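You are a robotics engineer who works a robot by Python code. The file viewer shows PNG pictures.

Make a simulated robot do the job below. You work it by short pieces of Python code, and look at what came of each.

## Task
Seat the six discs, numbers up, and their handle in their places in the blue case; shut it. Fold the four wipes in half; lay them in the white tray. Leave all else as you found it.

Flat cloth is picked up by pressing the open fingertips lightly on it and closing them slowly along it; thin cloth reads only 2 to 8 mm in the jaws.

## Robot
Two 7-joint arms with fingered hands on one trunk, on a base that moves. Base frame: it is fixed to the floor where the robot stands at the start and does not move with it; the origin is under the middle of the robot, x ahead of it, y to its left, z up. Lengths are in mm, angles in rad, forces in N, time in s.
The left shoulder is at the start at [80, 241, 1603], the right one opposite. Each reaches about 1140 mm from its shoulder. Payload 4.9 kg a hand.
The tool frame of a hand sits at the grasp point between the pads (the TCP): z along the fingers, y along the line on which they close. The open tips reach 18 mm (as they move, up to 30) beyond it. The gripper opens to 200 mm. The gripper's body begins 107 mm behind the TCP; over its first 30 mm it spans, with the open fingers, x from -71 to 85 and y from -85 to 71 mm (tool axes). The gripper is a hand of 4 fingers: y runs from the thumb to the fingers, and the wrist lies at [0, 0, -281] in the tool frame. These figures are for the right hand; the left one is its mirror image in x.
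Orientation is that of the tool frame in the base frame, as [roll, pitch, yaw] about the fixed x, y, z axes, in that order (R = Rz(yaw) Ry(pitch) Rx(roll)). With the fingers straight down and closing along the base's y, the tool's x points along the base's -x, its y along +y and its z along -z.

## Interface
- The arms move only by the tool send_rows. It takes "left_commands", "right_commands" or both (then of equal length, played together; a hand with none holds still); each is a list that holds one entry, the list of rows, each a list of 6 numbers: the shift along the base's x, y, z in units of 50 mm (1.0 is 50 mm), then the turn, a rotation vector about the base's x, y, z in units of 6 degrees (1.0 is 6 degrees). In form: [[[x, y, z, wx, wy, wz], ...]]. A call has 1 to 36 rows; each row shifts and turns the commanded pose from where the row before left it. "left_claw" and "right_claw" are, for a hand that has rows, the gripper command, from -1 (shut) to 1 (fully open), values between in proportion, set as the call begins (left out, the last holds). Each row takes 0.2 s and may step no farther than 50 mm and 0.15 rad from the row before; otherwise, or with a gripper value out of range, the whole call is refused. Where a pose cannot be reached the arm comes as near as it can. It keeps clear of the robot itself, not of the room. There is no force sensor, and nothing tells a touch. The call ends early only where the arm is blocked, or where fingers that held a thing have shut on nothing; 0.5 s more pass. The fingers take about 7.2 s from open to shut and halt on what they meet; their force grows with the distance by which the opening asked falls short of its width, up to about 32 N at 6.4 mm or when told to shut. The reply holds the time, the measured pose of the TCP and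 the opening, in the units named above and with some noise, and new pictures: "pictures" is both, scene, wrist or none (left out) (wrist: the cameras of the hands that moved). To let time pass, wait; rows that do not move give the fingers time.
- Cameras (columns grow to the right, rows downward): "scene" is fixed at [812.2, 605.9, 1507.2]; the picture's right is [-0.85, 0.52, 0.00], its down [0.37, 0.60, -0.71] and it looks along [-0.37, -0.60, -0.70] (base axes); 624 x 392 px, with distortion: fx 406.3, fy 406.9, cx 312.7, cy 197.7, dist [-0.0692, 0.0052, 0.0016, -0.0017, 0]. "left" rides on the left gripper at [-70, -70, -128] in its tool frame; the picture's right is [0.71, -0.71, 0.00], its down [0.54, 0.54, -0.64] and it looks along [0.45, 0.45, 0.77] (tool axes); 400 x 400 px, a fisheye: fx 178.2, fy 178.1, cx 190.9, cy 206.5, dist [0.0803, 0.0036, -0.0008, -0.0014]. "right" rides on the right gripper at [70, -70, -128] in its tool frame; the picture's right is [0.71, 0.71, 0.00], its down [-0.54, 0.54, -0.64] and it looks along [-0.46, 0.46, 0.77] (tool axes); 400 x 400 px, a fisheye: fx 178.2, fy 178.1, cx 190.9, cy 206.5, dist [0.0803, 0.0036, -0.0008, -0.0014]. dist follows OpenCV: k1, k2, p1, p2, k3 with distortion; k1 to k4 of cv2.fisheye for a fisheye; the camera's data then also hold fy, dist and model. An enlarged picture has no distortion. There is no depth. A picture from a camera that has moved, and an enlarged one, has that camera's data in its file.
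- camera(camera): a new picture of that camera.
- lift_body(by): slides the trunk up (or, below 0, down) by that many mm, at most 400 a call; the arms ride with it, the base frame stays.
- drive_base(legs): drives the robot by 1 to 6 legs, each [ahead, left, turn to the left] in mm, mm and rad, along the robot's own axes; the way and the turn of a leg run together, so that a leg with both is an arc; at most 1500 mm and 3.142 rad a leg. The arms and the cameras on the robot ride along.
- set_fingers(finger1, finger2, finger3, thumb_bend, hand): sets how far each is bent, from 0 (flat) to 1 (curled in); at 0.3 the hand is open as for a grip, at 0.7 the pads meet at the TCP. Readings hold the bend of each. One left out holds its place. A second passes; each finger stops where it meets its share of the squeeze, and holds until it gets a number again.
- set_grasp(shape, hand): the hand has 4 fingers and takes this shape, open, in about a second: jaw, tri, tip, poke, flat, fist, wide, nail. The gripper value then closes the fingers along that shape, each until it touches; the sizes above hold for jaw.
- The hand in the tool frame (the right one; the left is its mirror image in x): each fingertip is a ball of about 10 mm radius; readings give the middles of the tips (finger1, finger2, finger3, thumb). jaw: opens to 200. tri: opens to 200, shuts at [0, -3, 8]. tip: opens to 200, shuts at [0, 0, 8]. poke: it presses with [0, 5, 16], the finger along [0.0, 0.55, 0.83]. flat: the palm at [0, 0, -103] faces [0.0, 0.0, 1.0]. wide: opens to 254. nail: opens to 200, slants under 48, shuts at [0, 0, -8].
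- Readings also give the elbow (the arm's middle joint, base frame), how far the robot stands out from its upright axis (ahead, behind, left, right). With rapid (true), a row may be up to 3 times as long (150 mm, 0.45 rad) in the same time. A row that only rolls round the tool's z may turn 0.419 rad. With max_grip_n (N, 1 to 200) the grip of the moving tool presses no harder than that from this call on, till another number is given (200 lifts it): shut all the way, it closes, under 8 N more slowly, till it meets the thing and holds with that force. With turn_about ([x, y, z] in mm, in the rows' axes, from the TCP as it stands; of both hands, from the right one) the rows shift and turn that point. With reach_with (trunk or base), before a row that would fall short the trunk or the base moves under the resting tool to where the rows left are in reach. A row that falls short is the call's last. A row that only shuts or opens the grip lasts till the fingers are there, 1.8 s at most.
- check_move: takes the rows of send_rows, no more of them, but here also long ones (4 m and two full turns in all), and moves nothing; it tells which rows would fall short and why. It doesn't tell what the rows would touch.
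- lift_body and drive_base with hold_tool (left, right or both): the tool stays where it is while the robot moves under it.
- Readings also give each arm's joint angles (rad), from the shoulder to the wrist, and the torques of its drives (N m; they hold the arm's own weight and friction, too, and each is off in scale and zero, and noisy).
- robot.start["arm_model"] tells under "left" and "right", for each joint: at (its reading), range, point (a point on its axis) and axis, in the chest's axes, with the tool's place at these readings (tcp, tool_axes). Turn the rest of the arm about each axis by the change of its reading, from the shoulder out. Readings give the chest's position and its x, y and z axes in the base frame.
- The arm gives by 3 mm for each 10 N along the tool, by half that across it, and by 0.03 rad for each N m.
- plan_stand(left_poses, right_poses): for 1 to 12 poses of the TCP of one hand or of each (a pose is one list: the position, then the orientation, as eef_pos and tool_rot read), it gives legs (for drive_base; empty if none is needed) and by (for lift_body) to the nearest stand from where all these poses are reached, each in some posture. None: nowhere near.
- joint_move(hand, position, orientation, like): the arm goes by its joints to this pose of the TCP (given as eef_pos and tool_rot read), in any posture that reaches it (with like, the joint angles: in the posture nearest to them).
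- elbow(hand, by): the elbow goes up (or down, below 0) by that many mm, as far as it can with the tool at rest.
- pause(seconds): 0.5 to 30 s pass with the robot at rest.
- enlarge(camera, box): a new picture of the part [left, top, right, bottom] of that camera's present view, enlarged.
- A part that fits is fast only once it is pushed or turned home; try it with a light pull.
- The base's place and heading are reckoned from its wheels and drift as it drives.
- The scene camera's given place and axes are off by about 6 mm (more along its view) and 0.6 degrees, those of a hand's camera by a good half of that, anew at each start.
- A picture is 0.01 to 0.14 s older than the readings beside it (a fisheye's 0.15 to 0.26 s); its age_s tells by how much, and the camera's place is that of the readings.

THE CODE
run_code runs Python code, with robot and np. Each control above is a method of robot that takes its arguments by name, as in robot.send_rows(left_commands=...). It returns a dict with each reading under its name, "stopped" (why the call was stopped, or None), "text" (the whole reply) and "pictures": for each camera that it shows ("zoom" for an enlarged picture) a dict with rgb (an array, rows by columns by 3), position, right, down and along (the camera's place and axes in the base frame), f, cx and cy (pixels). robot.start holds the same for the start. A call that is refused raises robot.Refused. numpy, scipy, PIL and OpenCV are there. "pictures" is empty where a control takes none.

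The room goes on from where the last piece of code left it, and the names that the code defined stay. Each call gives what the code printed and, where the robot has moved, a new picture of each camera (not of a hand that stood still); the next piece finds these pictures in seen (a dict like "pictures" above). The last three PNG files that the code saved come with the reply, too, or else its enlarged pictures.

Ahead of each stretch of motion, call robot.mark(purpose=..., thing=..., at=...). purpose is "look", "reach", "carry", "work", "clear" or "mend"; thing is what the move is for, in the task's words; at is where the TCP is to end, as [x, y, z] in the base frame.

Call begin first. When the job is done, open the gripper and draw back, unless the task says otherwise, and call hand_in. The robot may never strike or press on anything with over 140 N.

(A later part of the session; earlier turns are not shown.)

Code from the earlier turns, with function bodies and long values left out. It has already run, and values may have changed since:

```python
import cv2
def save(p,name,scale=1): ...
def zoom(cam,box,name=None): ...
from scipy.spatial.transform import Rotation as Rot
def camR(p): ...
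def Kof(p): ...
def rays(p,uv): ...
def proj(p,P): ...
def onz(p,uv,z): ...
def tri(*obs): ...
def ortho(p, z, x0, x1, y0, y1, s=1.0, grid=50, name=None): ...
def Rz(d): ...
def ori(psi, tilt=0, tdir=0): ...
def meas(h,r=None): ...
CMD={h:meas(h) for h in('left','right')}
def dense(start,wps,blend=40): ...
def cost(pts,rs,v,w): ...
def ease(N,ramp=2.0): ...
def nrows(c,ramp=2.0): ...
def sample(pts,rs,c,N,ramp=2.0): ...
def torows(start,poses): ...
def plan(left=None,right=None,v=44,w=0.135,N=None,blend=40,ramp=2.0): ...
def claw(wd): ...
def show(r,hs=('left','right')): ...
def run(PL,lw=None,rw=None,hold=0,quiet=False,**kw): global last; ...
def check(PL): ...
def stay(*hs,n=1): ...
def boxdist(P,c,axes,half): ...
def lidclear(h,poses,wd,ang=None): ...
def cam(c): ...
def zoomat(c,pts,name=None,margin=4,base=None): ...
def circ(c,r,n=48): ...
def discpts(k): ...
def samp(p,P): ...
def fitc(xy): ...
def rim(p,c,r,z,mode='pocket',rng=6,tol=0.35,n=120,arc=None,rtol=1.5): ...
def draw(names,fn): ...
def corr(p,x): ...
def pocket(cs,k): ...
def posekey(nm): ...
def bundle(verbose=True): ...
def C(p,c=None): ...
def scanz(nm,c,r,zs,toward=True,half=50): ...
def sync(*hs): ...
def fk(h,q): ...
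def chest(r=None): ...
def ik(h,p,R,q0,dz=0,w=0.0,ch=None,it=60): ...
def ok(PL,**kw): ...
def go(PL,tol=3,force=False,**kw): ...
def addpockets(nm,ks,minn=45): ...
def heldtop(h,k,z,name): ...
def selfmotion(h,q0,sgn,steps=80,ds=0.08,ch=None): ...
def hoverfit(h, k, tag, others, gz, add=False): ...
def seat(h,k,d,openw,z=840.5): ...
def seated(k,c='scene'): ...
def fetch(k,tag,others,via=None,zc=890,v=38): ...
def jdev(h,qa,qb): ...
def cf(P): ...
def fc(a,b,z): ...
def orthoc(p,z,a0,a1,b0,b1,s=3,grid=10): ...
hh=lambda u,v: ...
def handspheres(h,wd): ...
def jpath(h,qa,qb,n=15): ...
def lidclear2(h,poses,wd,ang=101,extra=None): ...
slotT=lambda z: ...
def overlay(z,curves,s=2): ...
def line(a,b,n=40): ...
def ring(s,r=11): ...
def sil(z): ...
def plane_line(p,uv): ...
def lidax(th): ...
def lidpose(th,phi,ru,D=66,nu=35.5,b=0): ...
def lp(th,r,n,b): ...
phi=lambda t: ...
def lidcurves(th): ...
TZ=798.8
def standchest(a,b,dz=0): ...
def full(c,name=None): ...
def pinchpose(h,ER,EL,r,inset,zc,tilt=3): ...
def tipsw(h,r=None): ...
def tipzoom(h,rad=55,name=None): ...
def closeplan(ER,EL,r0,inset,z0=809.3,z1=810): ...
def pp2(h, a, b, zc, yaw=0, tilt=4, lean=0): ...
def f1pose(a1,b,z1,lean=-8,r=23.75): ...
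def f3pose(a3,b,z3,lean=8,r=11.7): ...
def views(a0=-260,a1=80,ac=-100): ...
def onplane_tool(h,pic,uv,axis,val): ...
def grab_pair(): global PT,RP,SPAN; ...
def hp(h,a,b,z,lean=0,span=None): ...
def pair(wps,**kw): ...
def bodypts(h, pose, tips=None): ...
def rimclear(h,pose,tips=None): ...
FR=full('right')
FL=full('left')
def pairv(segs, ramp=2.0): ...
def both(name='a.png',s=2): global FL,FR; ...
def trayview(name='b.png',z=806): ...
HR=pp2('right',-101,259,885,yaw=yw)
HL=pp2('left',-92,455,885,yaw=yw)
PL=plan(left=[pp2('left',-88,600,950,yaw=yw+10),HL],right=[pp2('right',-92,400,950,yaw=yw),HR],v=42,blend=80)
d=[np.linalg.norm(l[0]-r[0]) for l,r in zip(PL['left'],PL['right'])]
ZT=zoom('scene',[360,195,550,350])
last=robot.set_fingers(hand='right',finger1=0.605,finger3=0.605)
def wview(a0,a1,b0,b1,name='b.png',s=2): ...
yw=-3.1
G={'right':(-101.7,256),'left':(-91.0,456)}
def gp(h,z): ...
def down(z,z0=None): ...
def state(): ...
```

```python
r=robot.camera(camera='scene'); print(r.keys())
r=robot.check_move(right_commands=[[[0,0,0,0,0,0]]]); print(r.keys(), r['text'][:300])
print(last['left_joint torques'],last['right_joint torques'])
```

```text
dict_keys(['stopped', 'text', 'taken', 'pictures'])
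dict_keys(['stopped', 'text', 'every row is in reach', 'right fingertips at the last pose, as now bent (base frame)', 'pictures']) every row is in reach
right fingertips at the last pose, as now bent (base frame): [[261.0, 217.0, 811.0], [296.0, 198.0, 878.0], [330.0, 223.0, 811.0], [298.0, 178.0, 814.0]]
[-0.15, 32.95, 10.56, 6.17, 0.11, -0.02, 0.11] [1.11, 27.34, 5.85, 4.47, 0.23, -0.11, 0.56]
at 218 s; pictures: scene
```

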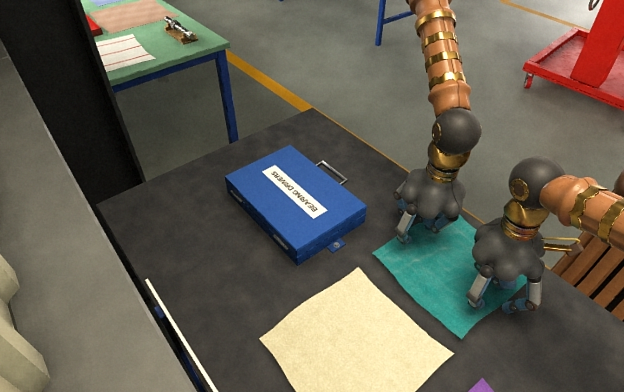

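```python
run({'left':[gp('left',811.2)],'right':[gp('right',811.4)]},quiet=True); state()
last=robot.set_fingers(hand='left',finger1=0.64,finger3=0.64)
last=robot.set_fingers(hand='right',finger1=0.64,finger3=0.64)
state(); both(); wview(-260,60,200,520)
z=zoom('scene',[360,195,550,350]); save(z,'c.png',2)
```

```text
left near [-124.8  457.3  812.1] far [-55.8 452.9 811.8] gap 69.1 give [ 1.21 -0.51  0.62] [0.6, 1.0, 0.6, 0.58]
right near [-135.1  257.5  811.9] far [-65.5 254.2 812.7] gap 69.7 give [ 0.7  -0.17  0.62] [0.6, 1.0, 0.6, 0.57]
left near [-116.3  456.5  811.8] far [-67.2 453.8 812.2] gap 49.2 give [ 0.21 -1.01  0.62] [0.64, 1.0, 0.64, 0.58]
right near [-127.9  257.8  812.4] far [-77.5 254.8 812.5] gap 50.5 give [ 0.3  -0.37  0.82] [0.64, 1.0, 0.64, 0.57]
at 221 s; pictures: scene, right, left, a.png, b.png, c.png
```

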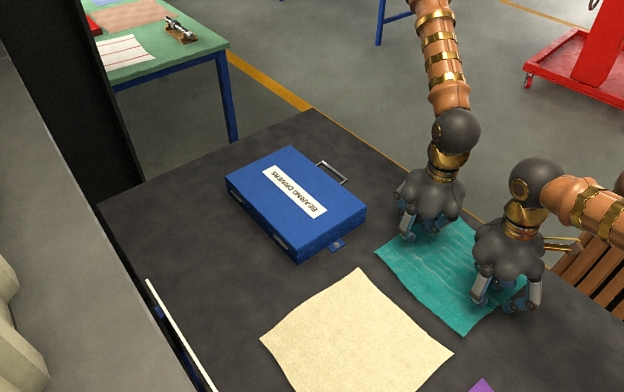

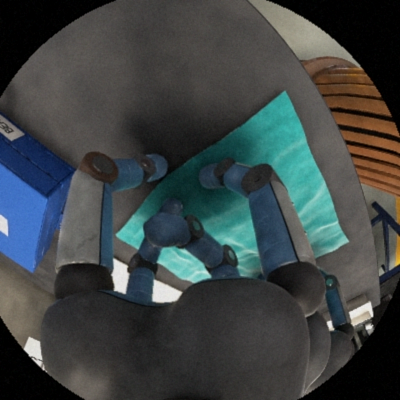

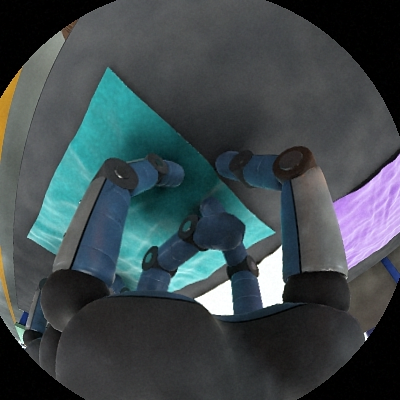

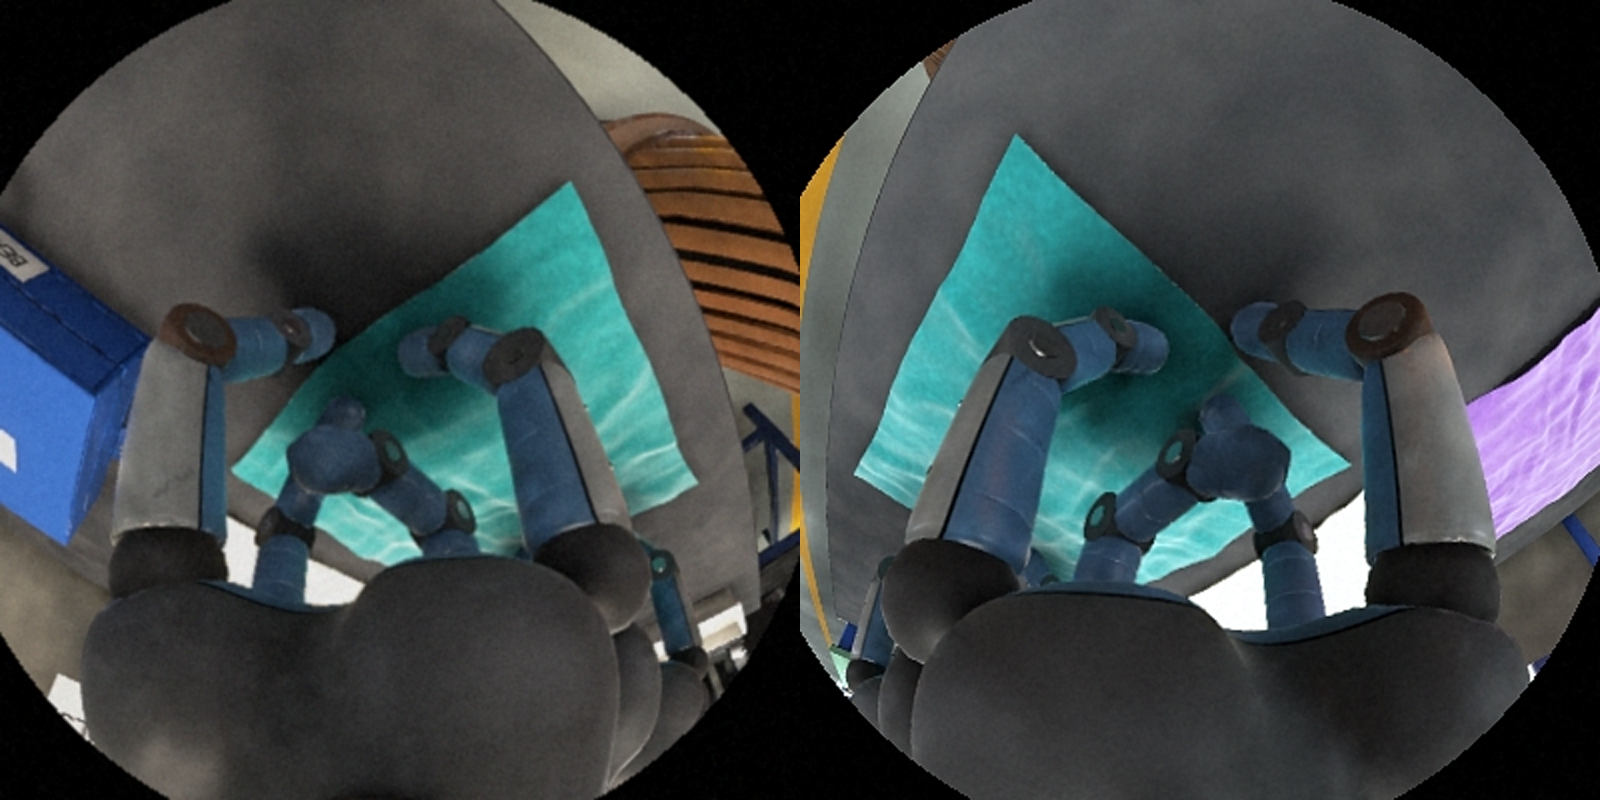

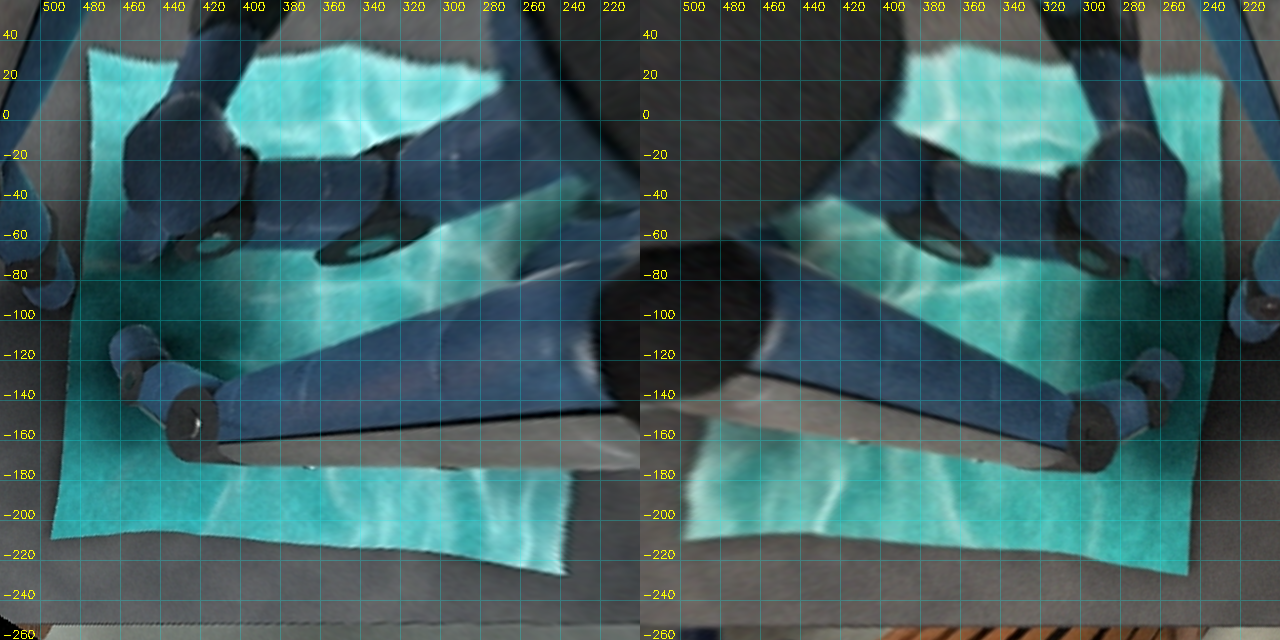

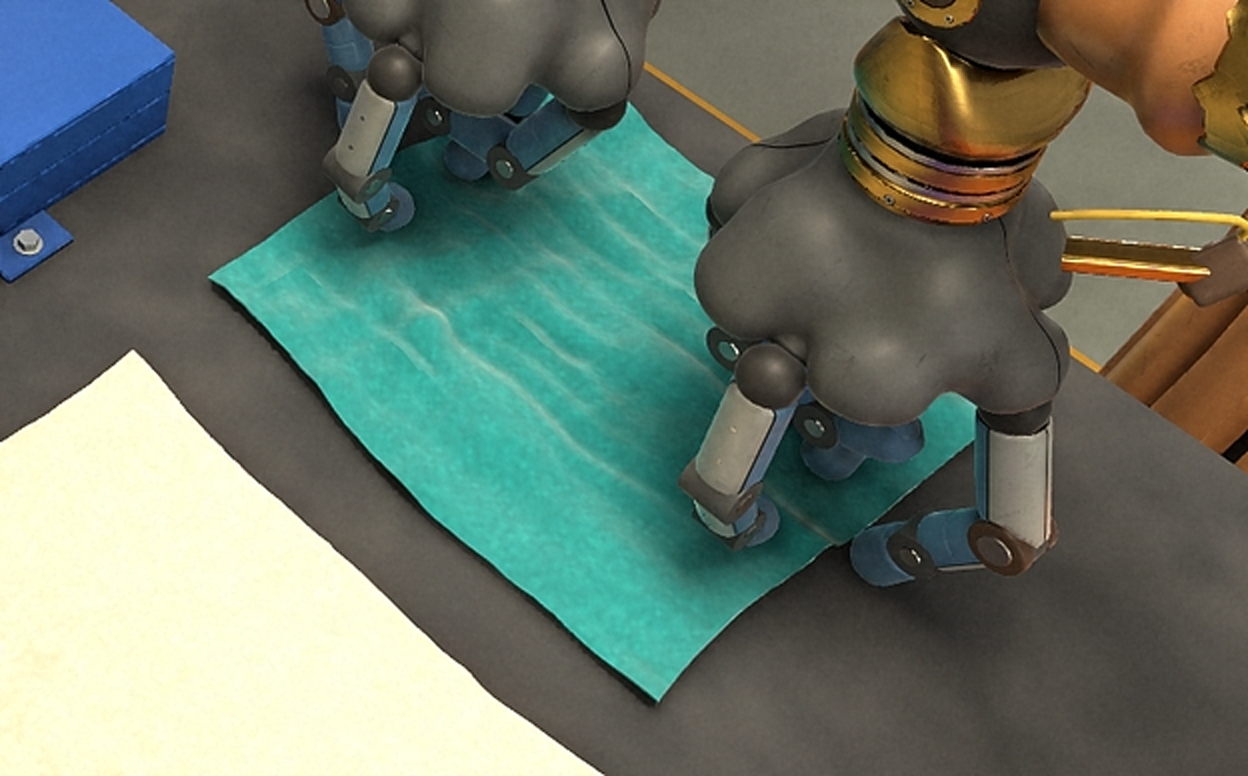

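```python
def tz(name='a.png',rad=60):
    save(np.hstack([cv2.resize(tipzoom(h,rad)['rgb'],None,fx=1.9,fy=1.9,interpolation=cv2.INTER_CUBIC) for h in('right','left')]),name)
tz()
save(zoom('scene',[455,270,525,330]),'c.png',1.8)
```

```text
at 221 s; pictures: a.png, c.png
```

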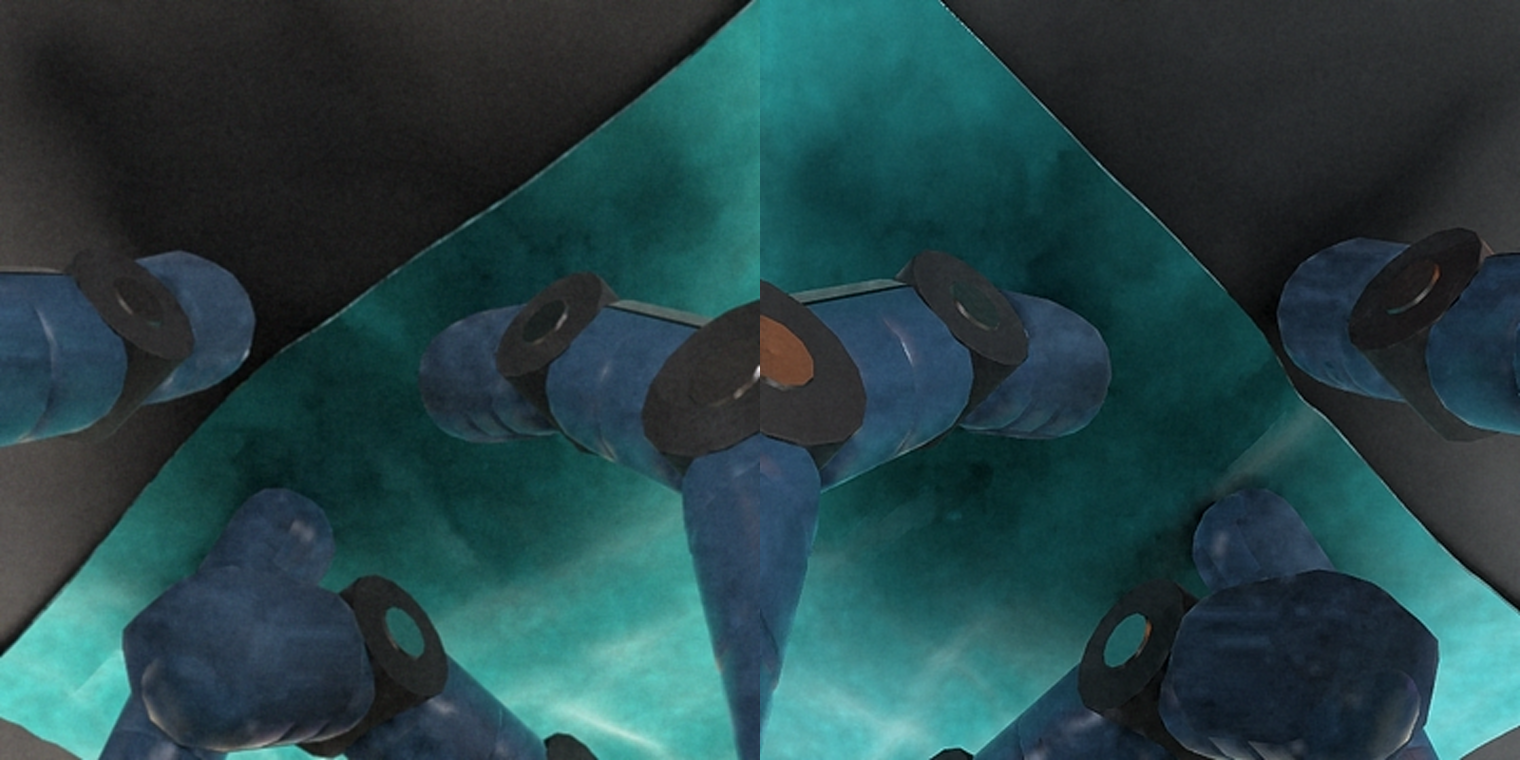

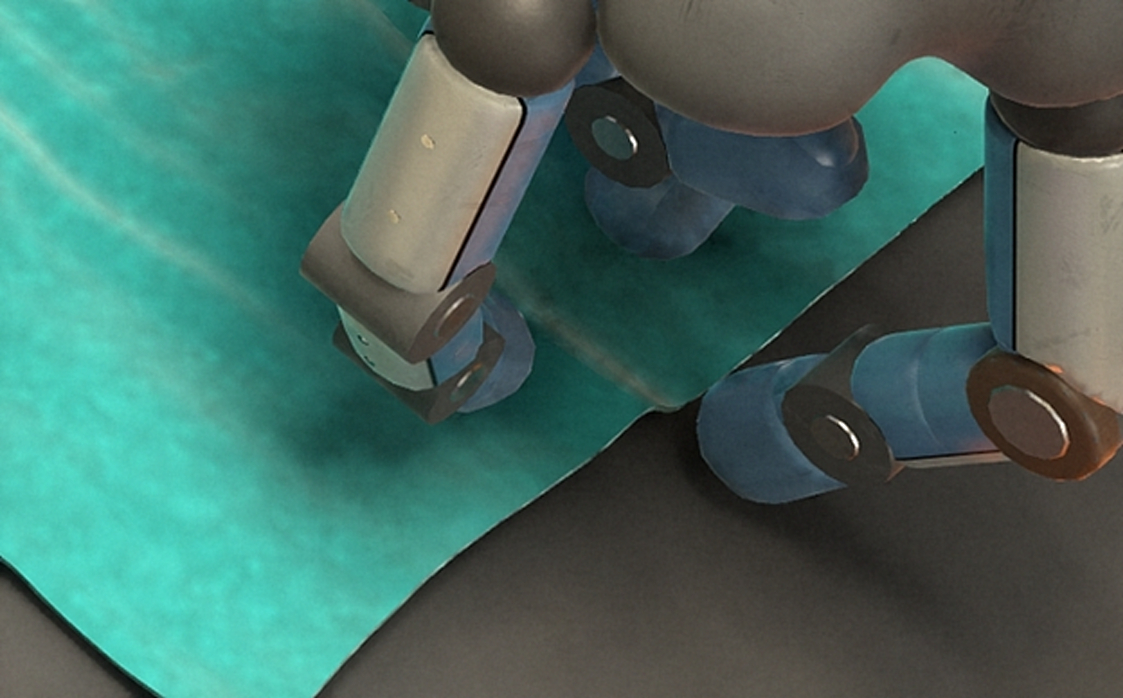

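```python
last=robot.set_fingers(hand='left',finger1=0.68,finger3=0.68)
last=robot.set_fingers(hand='right',finger1=0.68,finger3=0.68)
state(); both(); wview(-260,60,200,520); tz()
z=zoom('scene',[360,195,550,350]); save(z,'c.png',2)
```

```text
left near [-103.5  455.7  811.5] far [-76.4 454.7 811.9] gap 27.1 give [ 1.41 -0.51  0.22] [0.69, 1.0, 0.69, 0.58]
right near [-109.4  257.7  812.7] far [-86.3 255.1 812.2] gap 23.2 give [ 1.2  -0.37 -0.08] [0.71, 1.0, 0.69, 0.57]
at 224 s; pictures: scene, right, left, b.png, a.png, c.png
```

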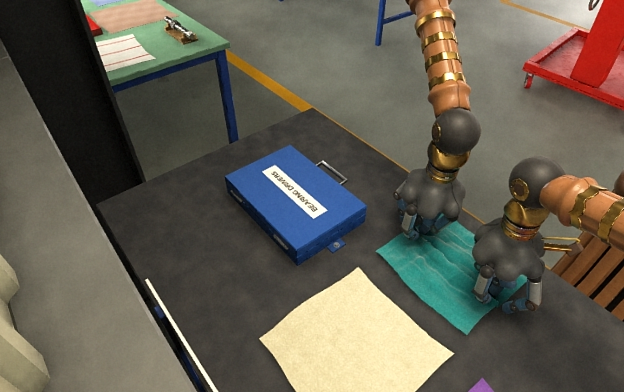

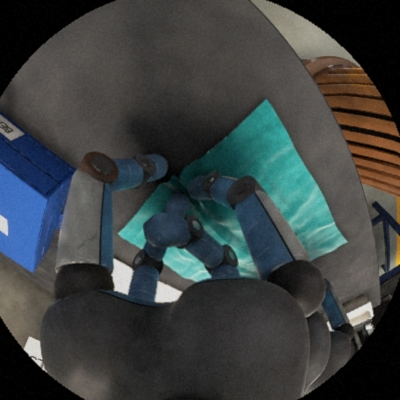

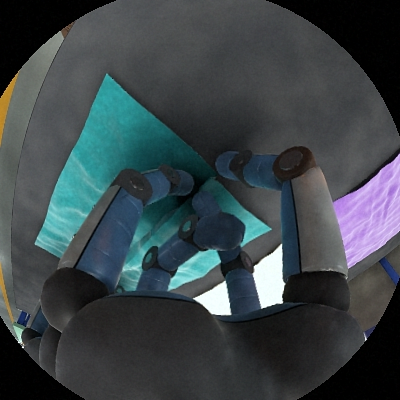

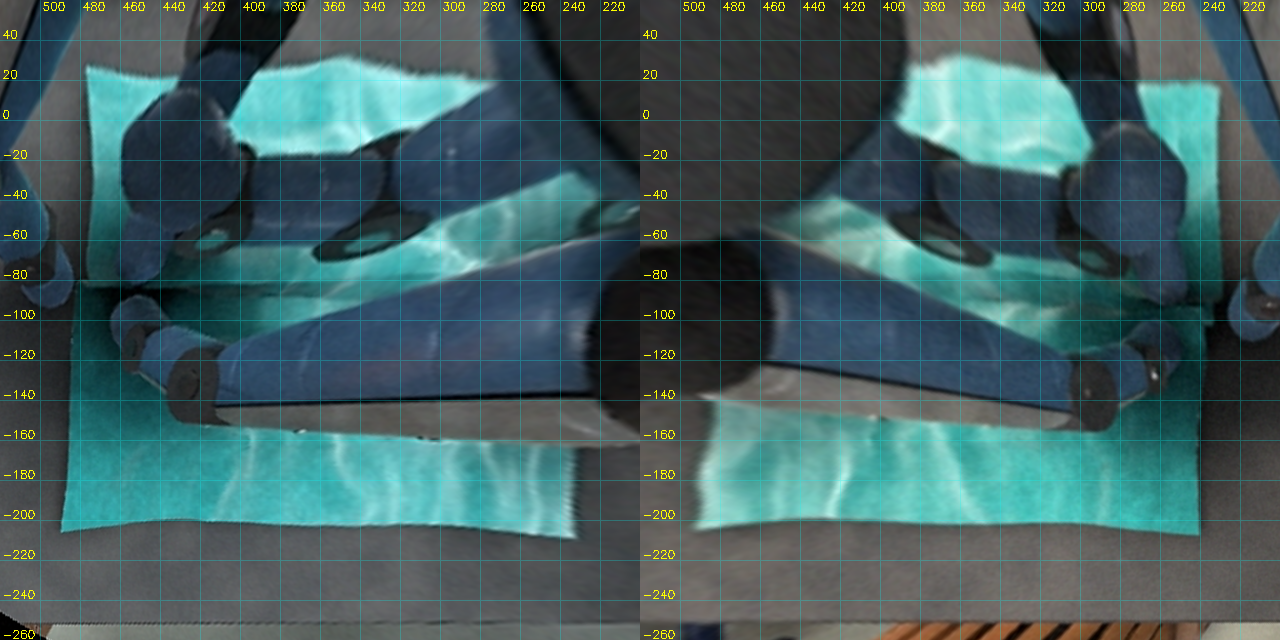

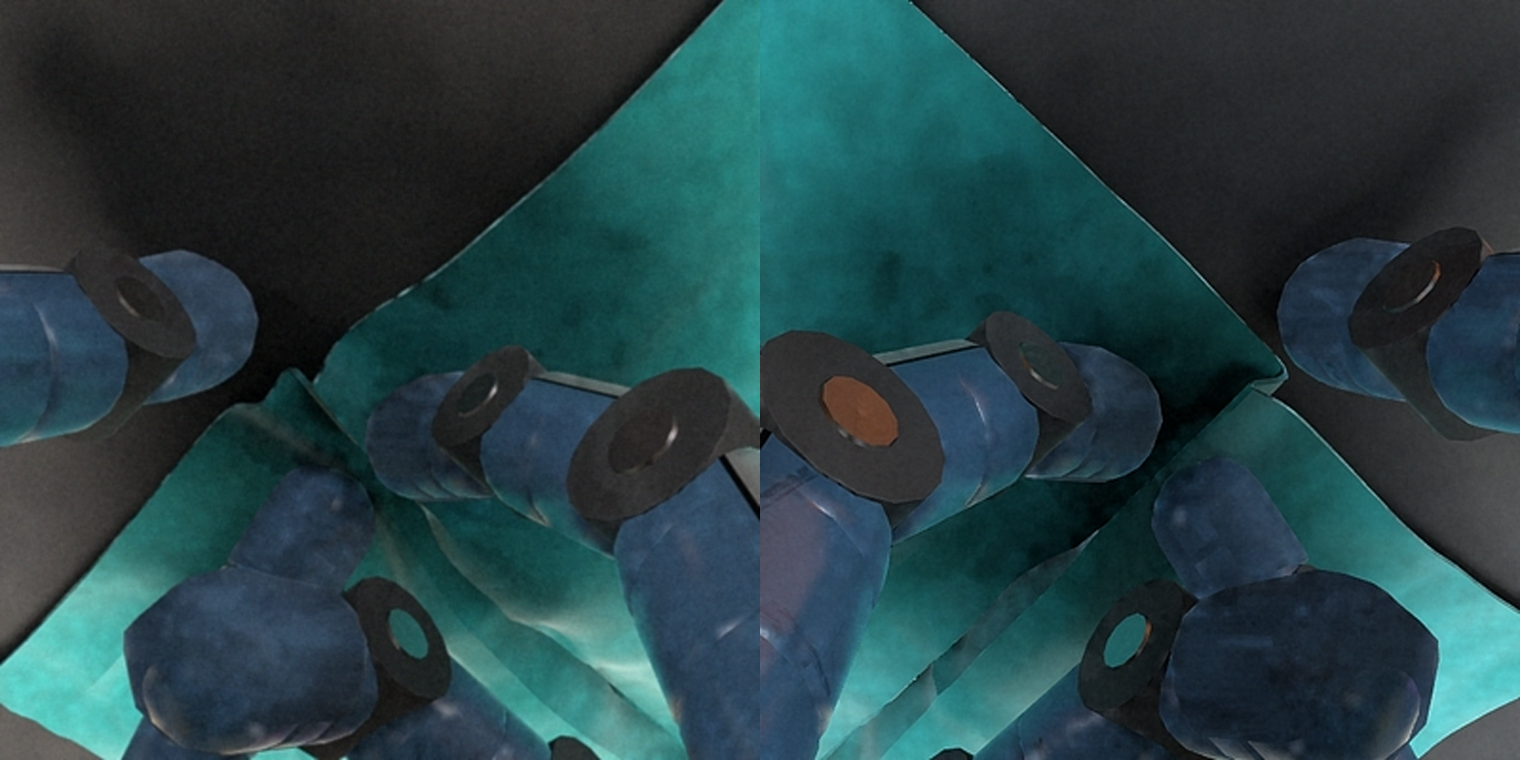

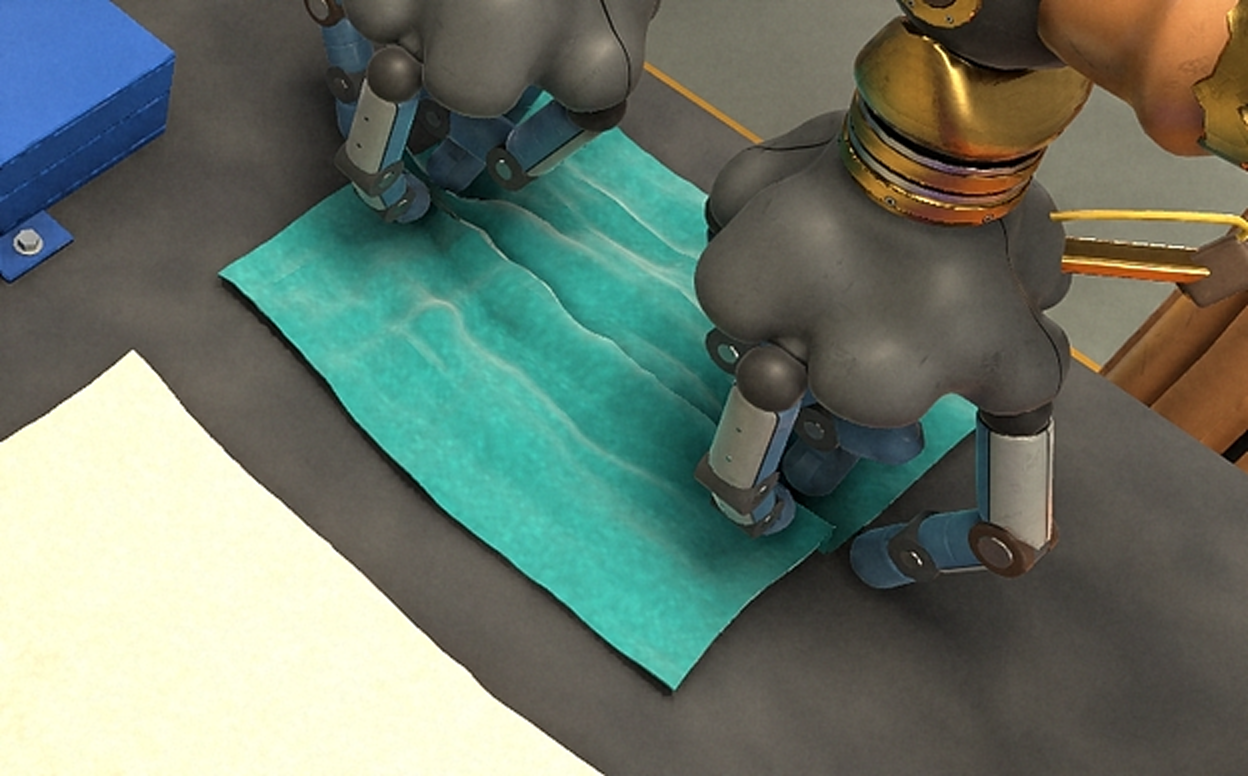

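```python
zl=zoomat('left',np.array([fc(-115,445,800),fc(-65,445,800),fc(-115,495,820),fc(-65,495,820)]))
zs=zoom('scene',[465,280,505,315]); zs['cam']='scene'
zr=zoomat('right',np.array([fc(-125,220,800),fc(-75,220,800),fc(-125,270,820),fc(-75,270,820)]))
zs2=zoom('scene',[405,210,455,250]); zs2['cam']='scene'
save(np.hstack([cv2.resize(q['rgb'],None,fx=2,fy=2,interpolation=cv2.INTER_CUBIC) for q in(zr,zl)]),'a.png'); save(zs,'b.png',1.5); save(zs2,'c.png',1.5); print(zs['rgb'].shape,zs2['rgb'].shape)
```

```text
(388, 624, 3) (388, 624, 3)
at 224 s; pictures: a.png, b.png, c.png
```

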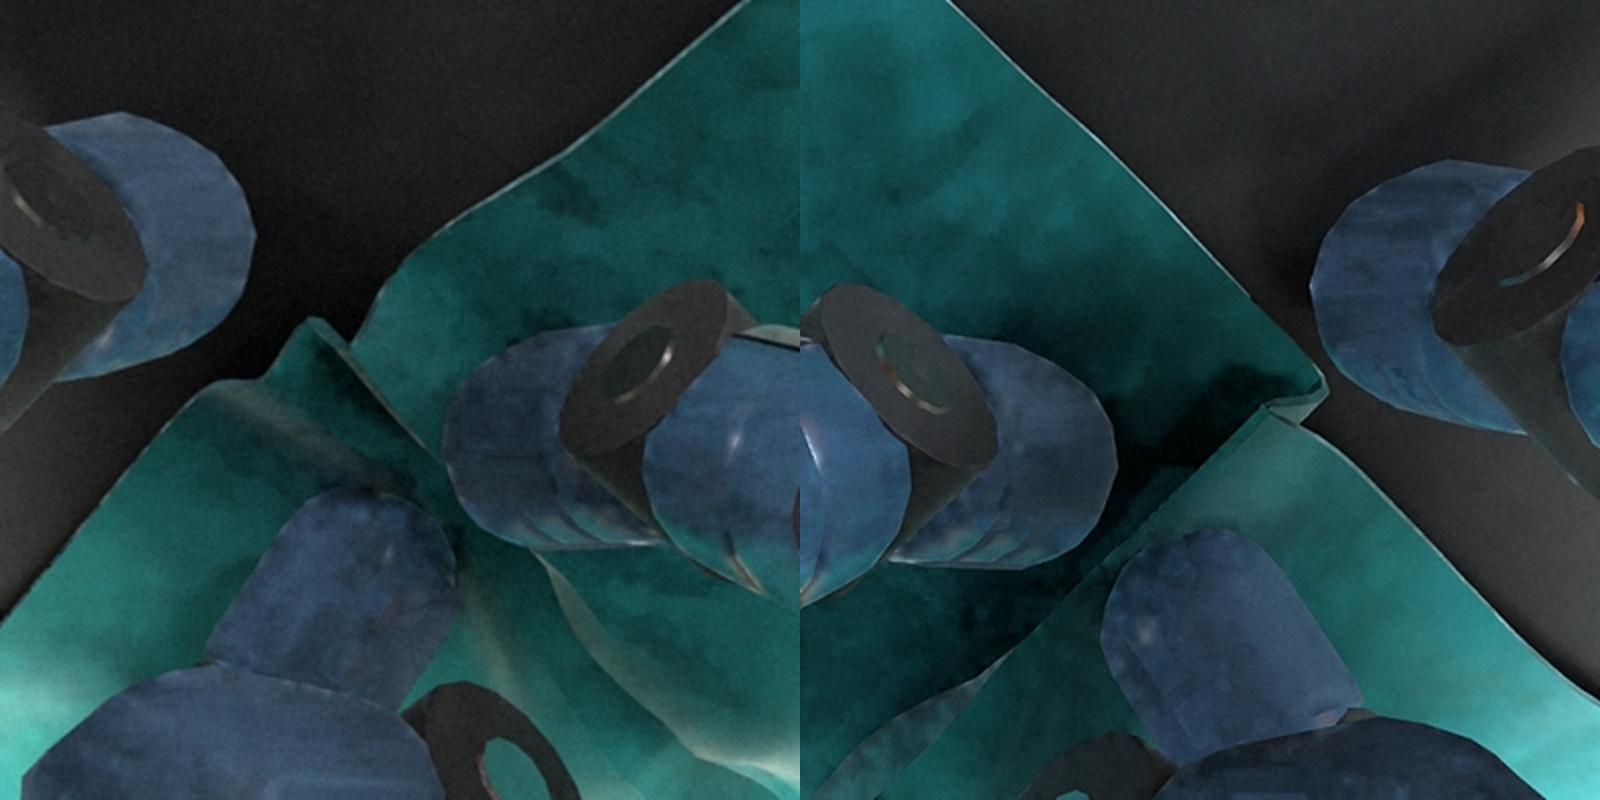

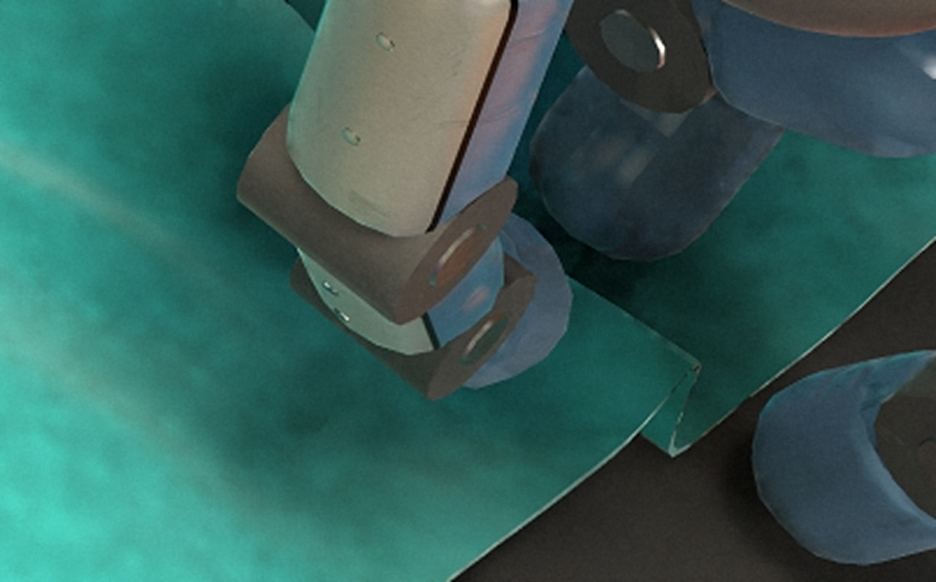

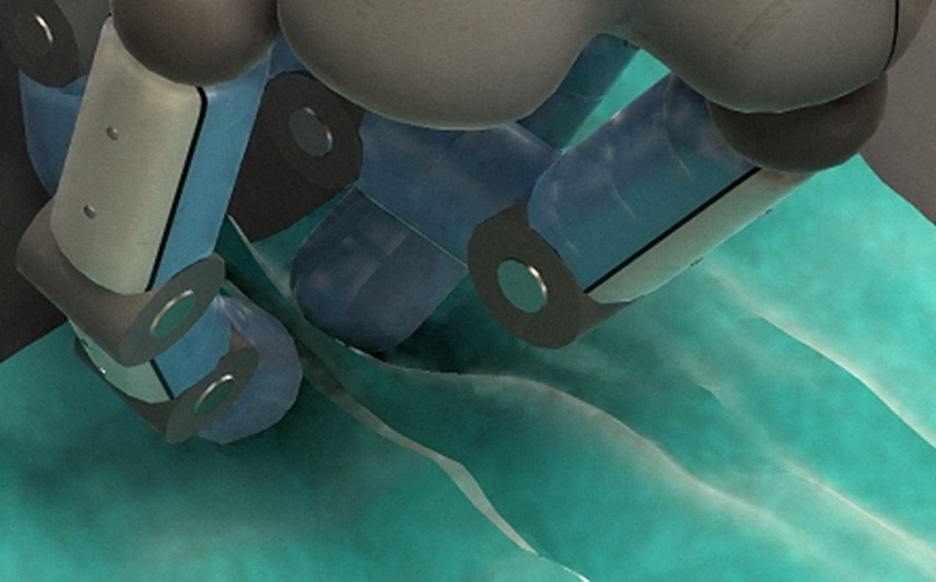

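```python
last=robot.set_fingers(hand='left',finger1=0.72,finger3=0.72)
last=robot.set_fingers(hand='right',finger1=0.72,finger3=0.72)
state()
def close_views():
    zl=zoomat('left',np.array([fc(G['left'][0]+i*25,G['left'][1]+j,z) for i in(-1,1) for j,z in((-14,800),(40,820))]))
    zr=zoomat('right',np.array([fc(G['right'][0]+i*25,G['right'][1]-j,z) for i in(-1,1) for j,z in((-14,800),(40,820))]))
    save(np.hstack([cv2.resize(q['rgb'],None,fx=1.9,fy=1.9,interpolation=cv2.INTER_CUBIC) for q in(zr,zl)]),'a.png')
close_views()
save(zoom('scene',[465,280,505,315]),'b.png',1.5); save(zoom('scene',[405,210,455,250]),'c.png',1.5)
```

```text
left near [-98.6 455.9 811.8] far [-81.1 455.6 812.2] gap 17.5 give [ 1.41 -0.21  0.12] [0.71, 1.0, 0.7, 0.58]
right near [-110.8  256.1  812.7] far [-91.  254.8 812. ] gap 19.9 give [ 0.8  -0.37  0.42] [0.7, 1.0, 0.7, 0.57]
at 225 s; pictures: scene, a.png, b.png, c.png
```

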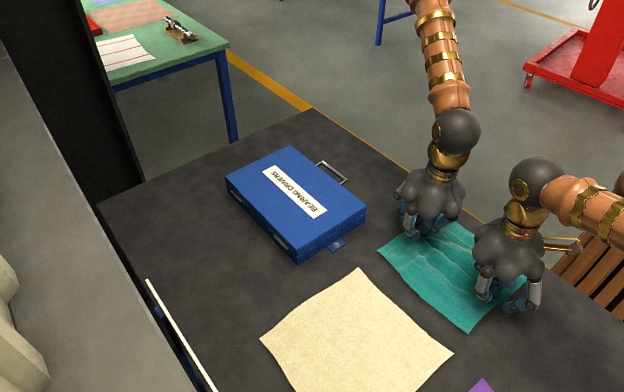

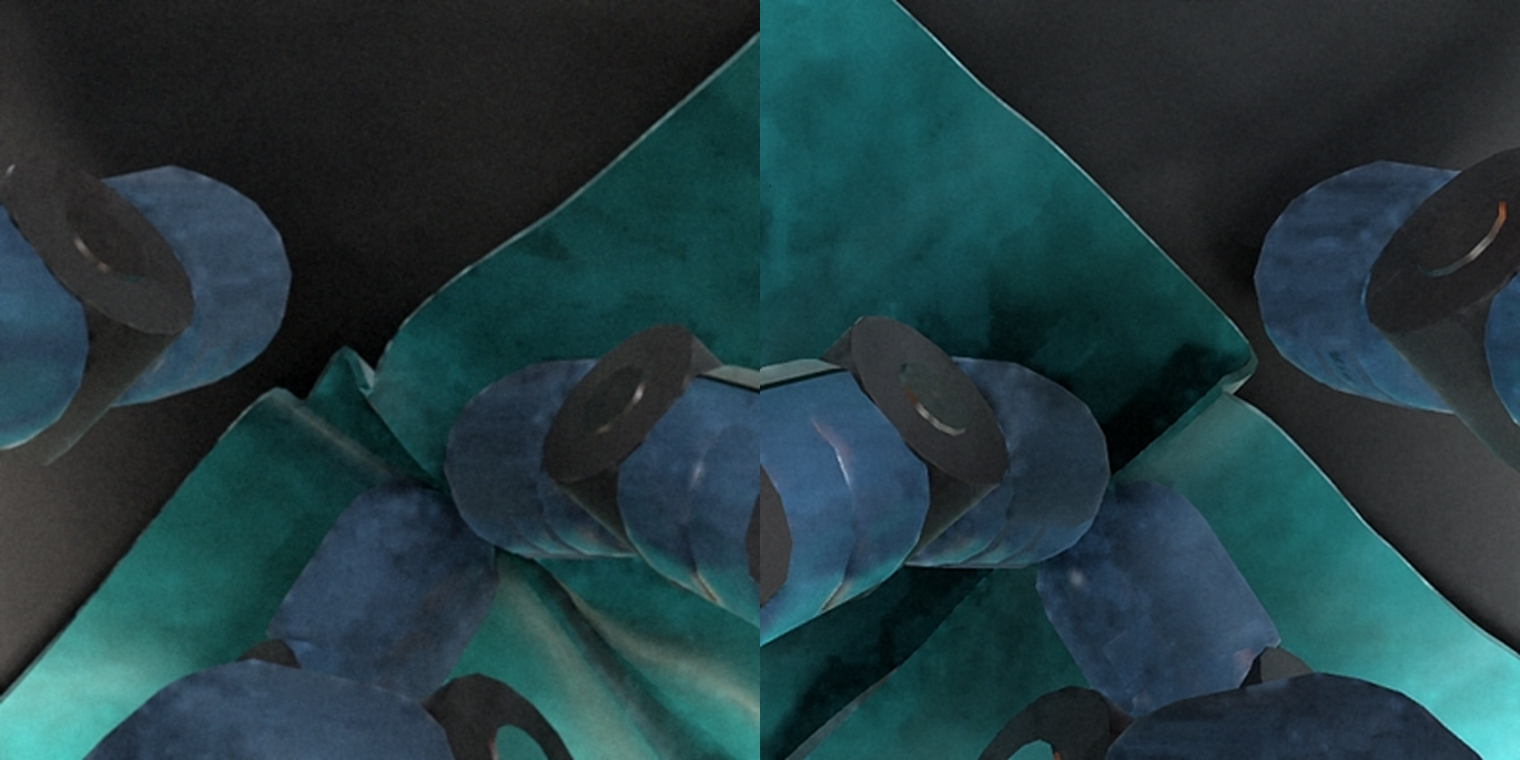

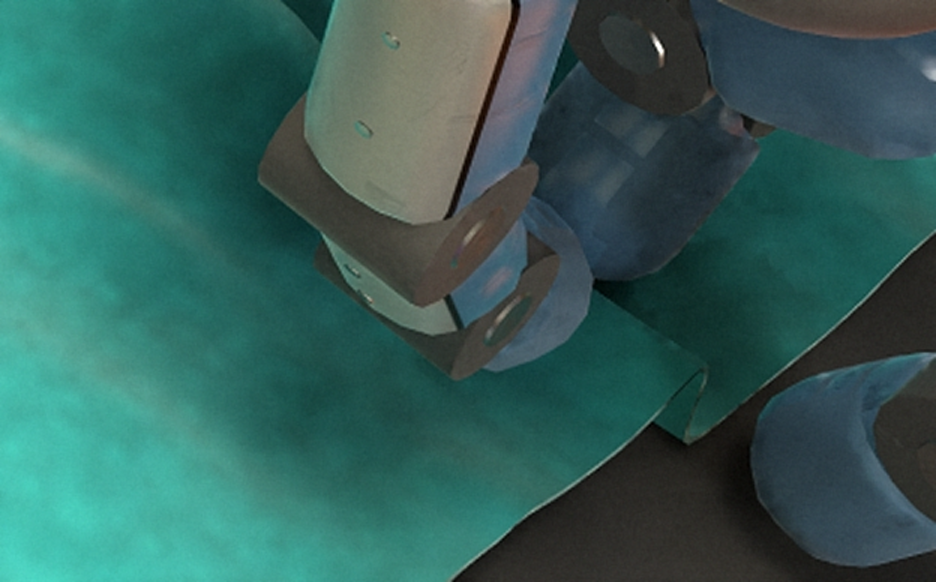

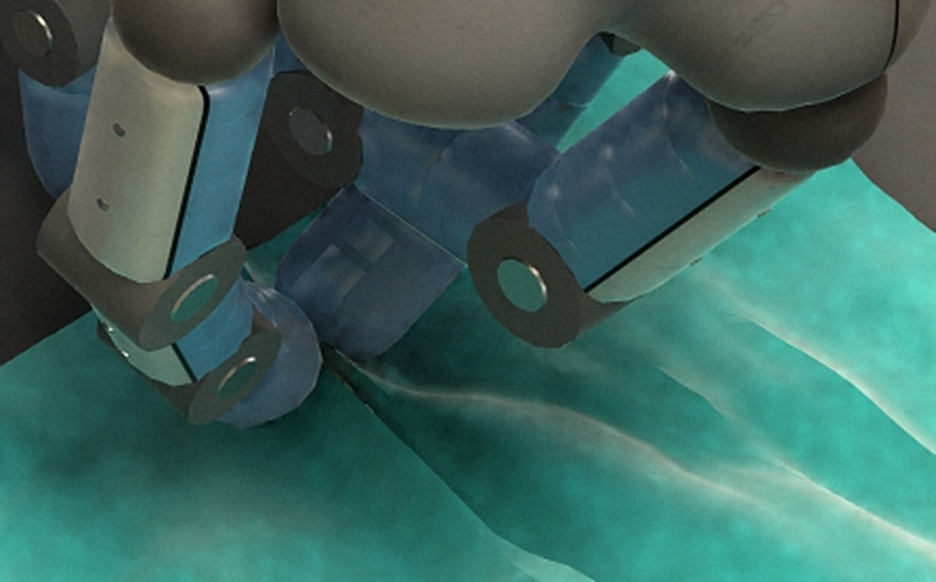

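```python
robot.mark(purpose='mend',thing='teal wipe (ridge too low, gather more)',at=gp('right',810.9)[0].tolist())
run({h:[gp(h,815)] for h in G},quiet=True)
last=robot.set_fingers(hand='left',finger1=0.61,finger3=0.61)
last=robot.set_fingers(hand='right',finger1=0.61,finger3=0.61)
G['right']=(-96.5,256)
run({'left':[gp('left',z) for z in(814,812,810.7)],'right':[gp('right',z) for z in(814,812.2,810.9)]},quiet=True)
state(); both(); wview(-260,60,200,520); close_views()
save(zoom('scene',[360,195,550,350]),'c.png',2)
```

```text
left near [-121.6  456.8  812. ] far [-57.2 453.6 812.1] gap 64.5 give [ 1.11 -0.41  1.22] [0.61, 1.0, 0.61, 0.58]
right near [-127.7  257.8  811.2] far [-63.9 254.  812.7] gap 63.9 give [ 0.55 -0.36  1.02] [0.61, 1.0, 0.61, 0.57]
at 229 s; pictures: scene, right, left, b.png, a.png, c.png
```

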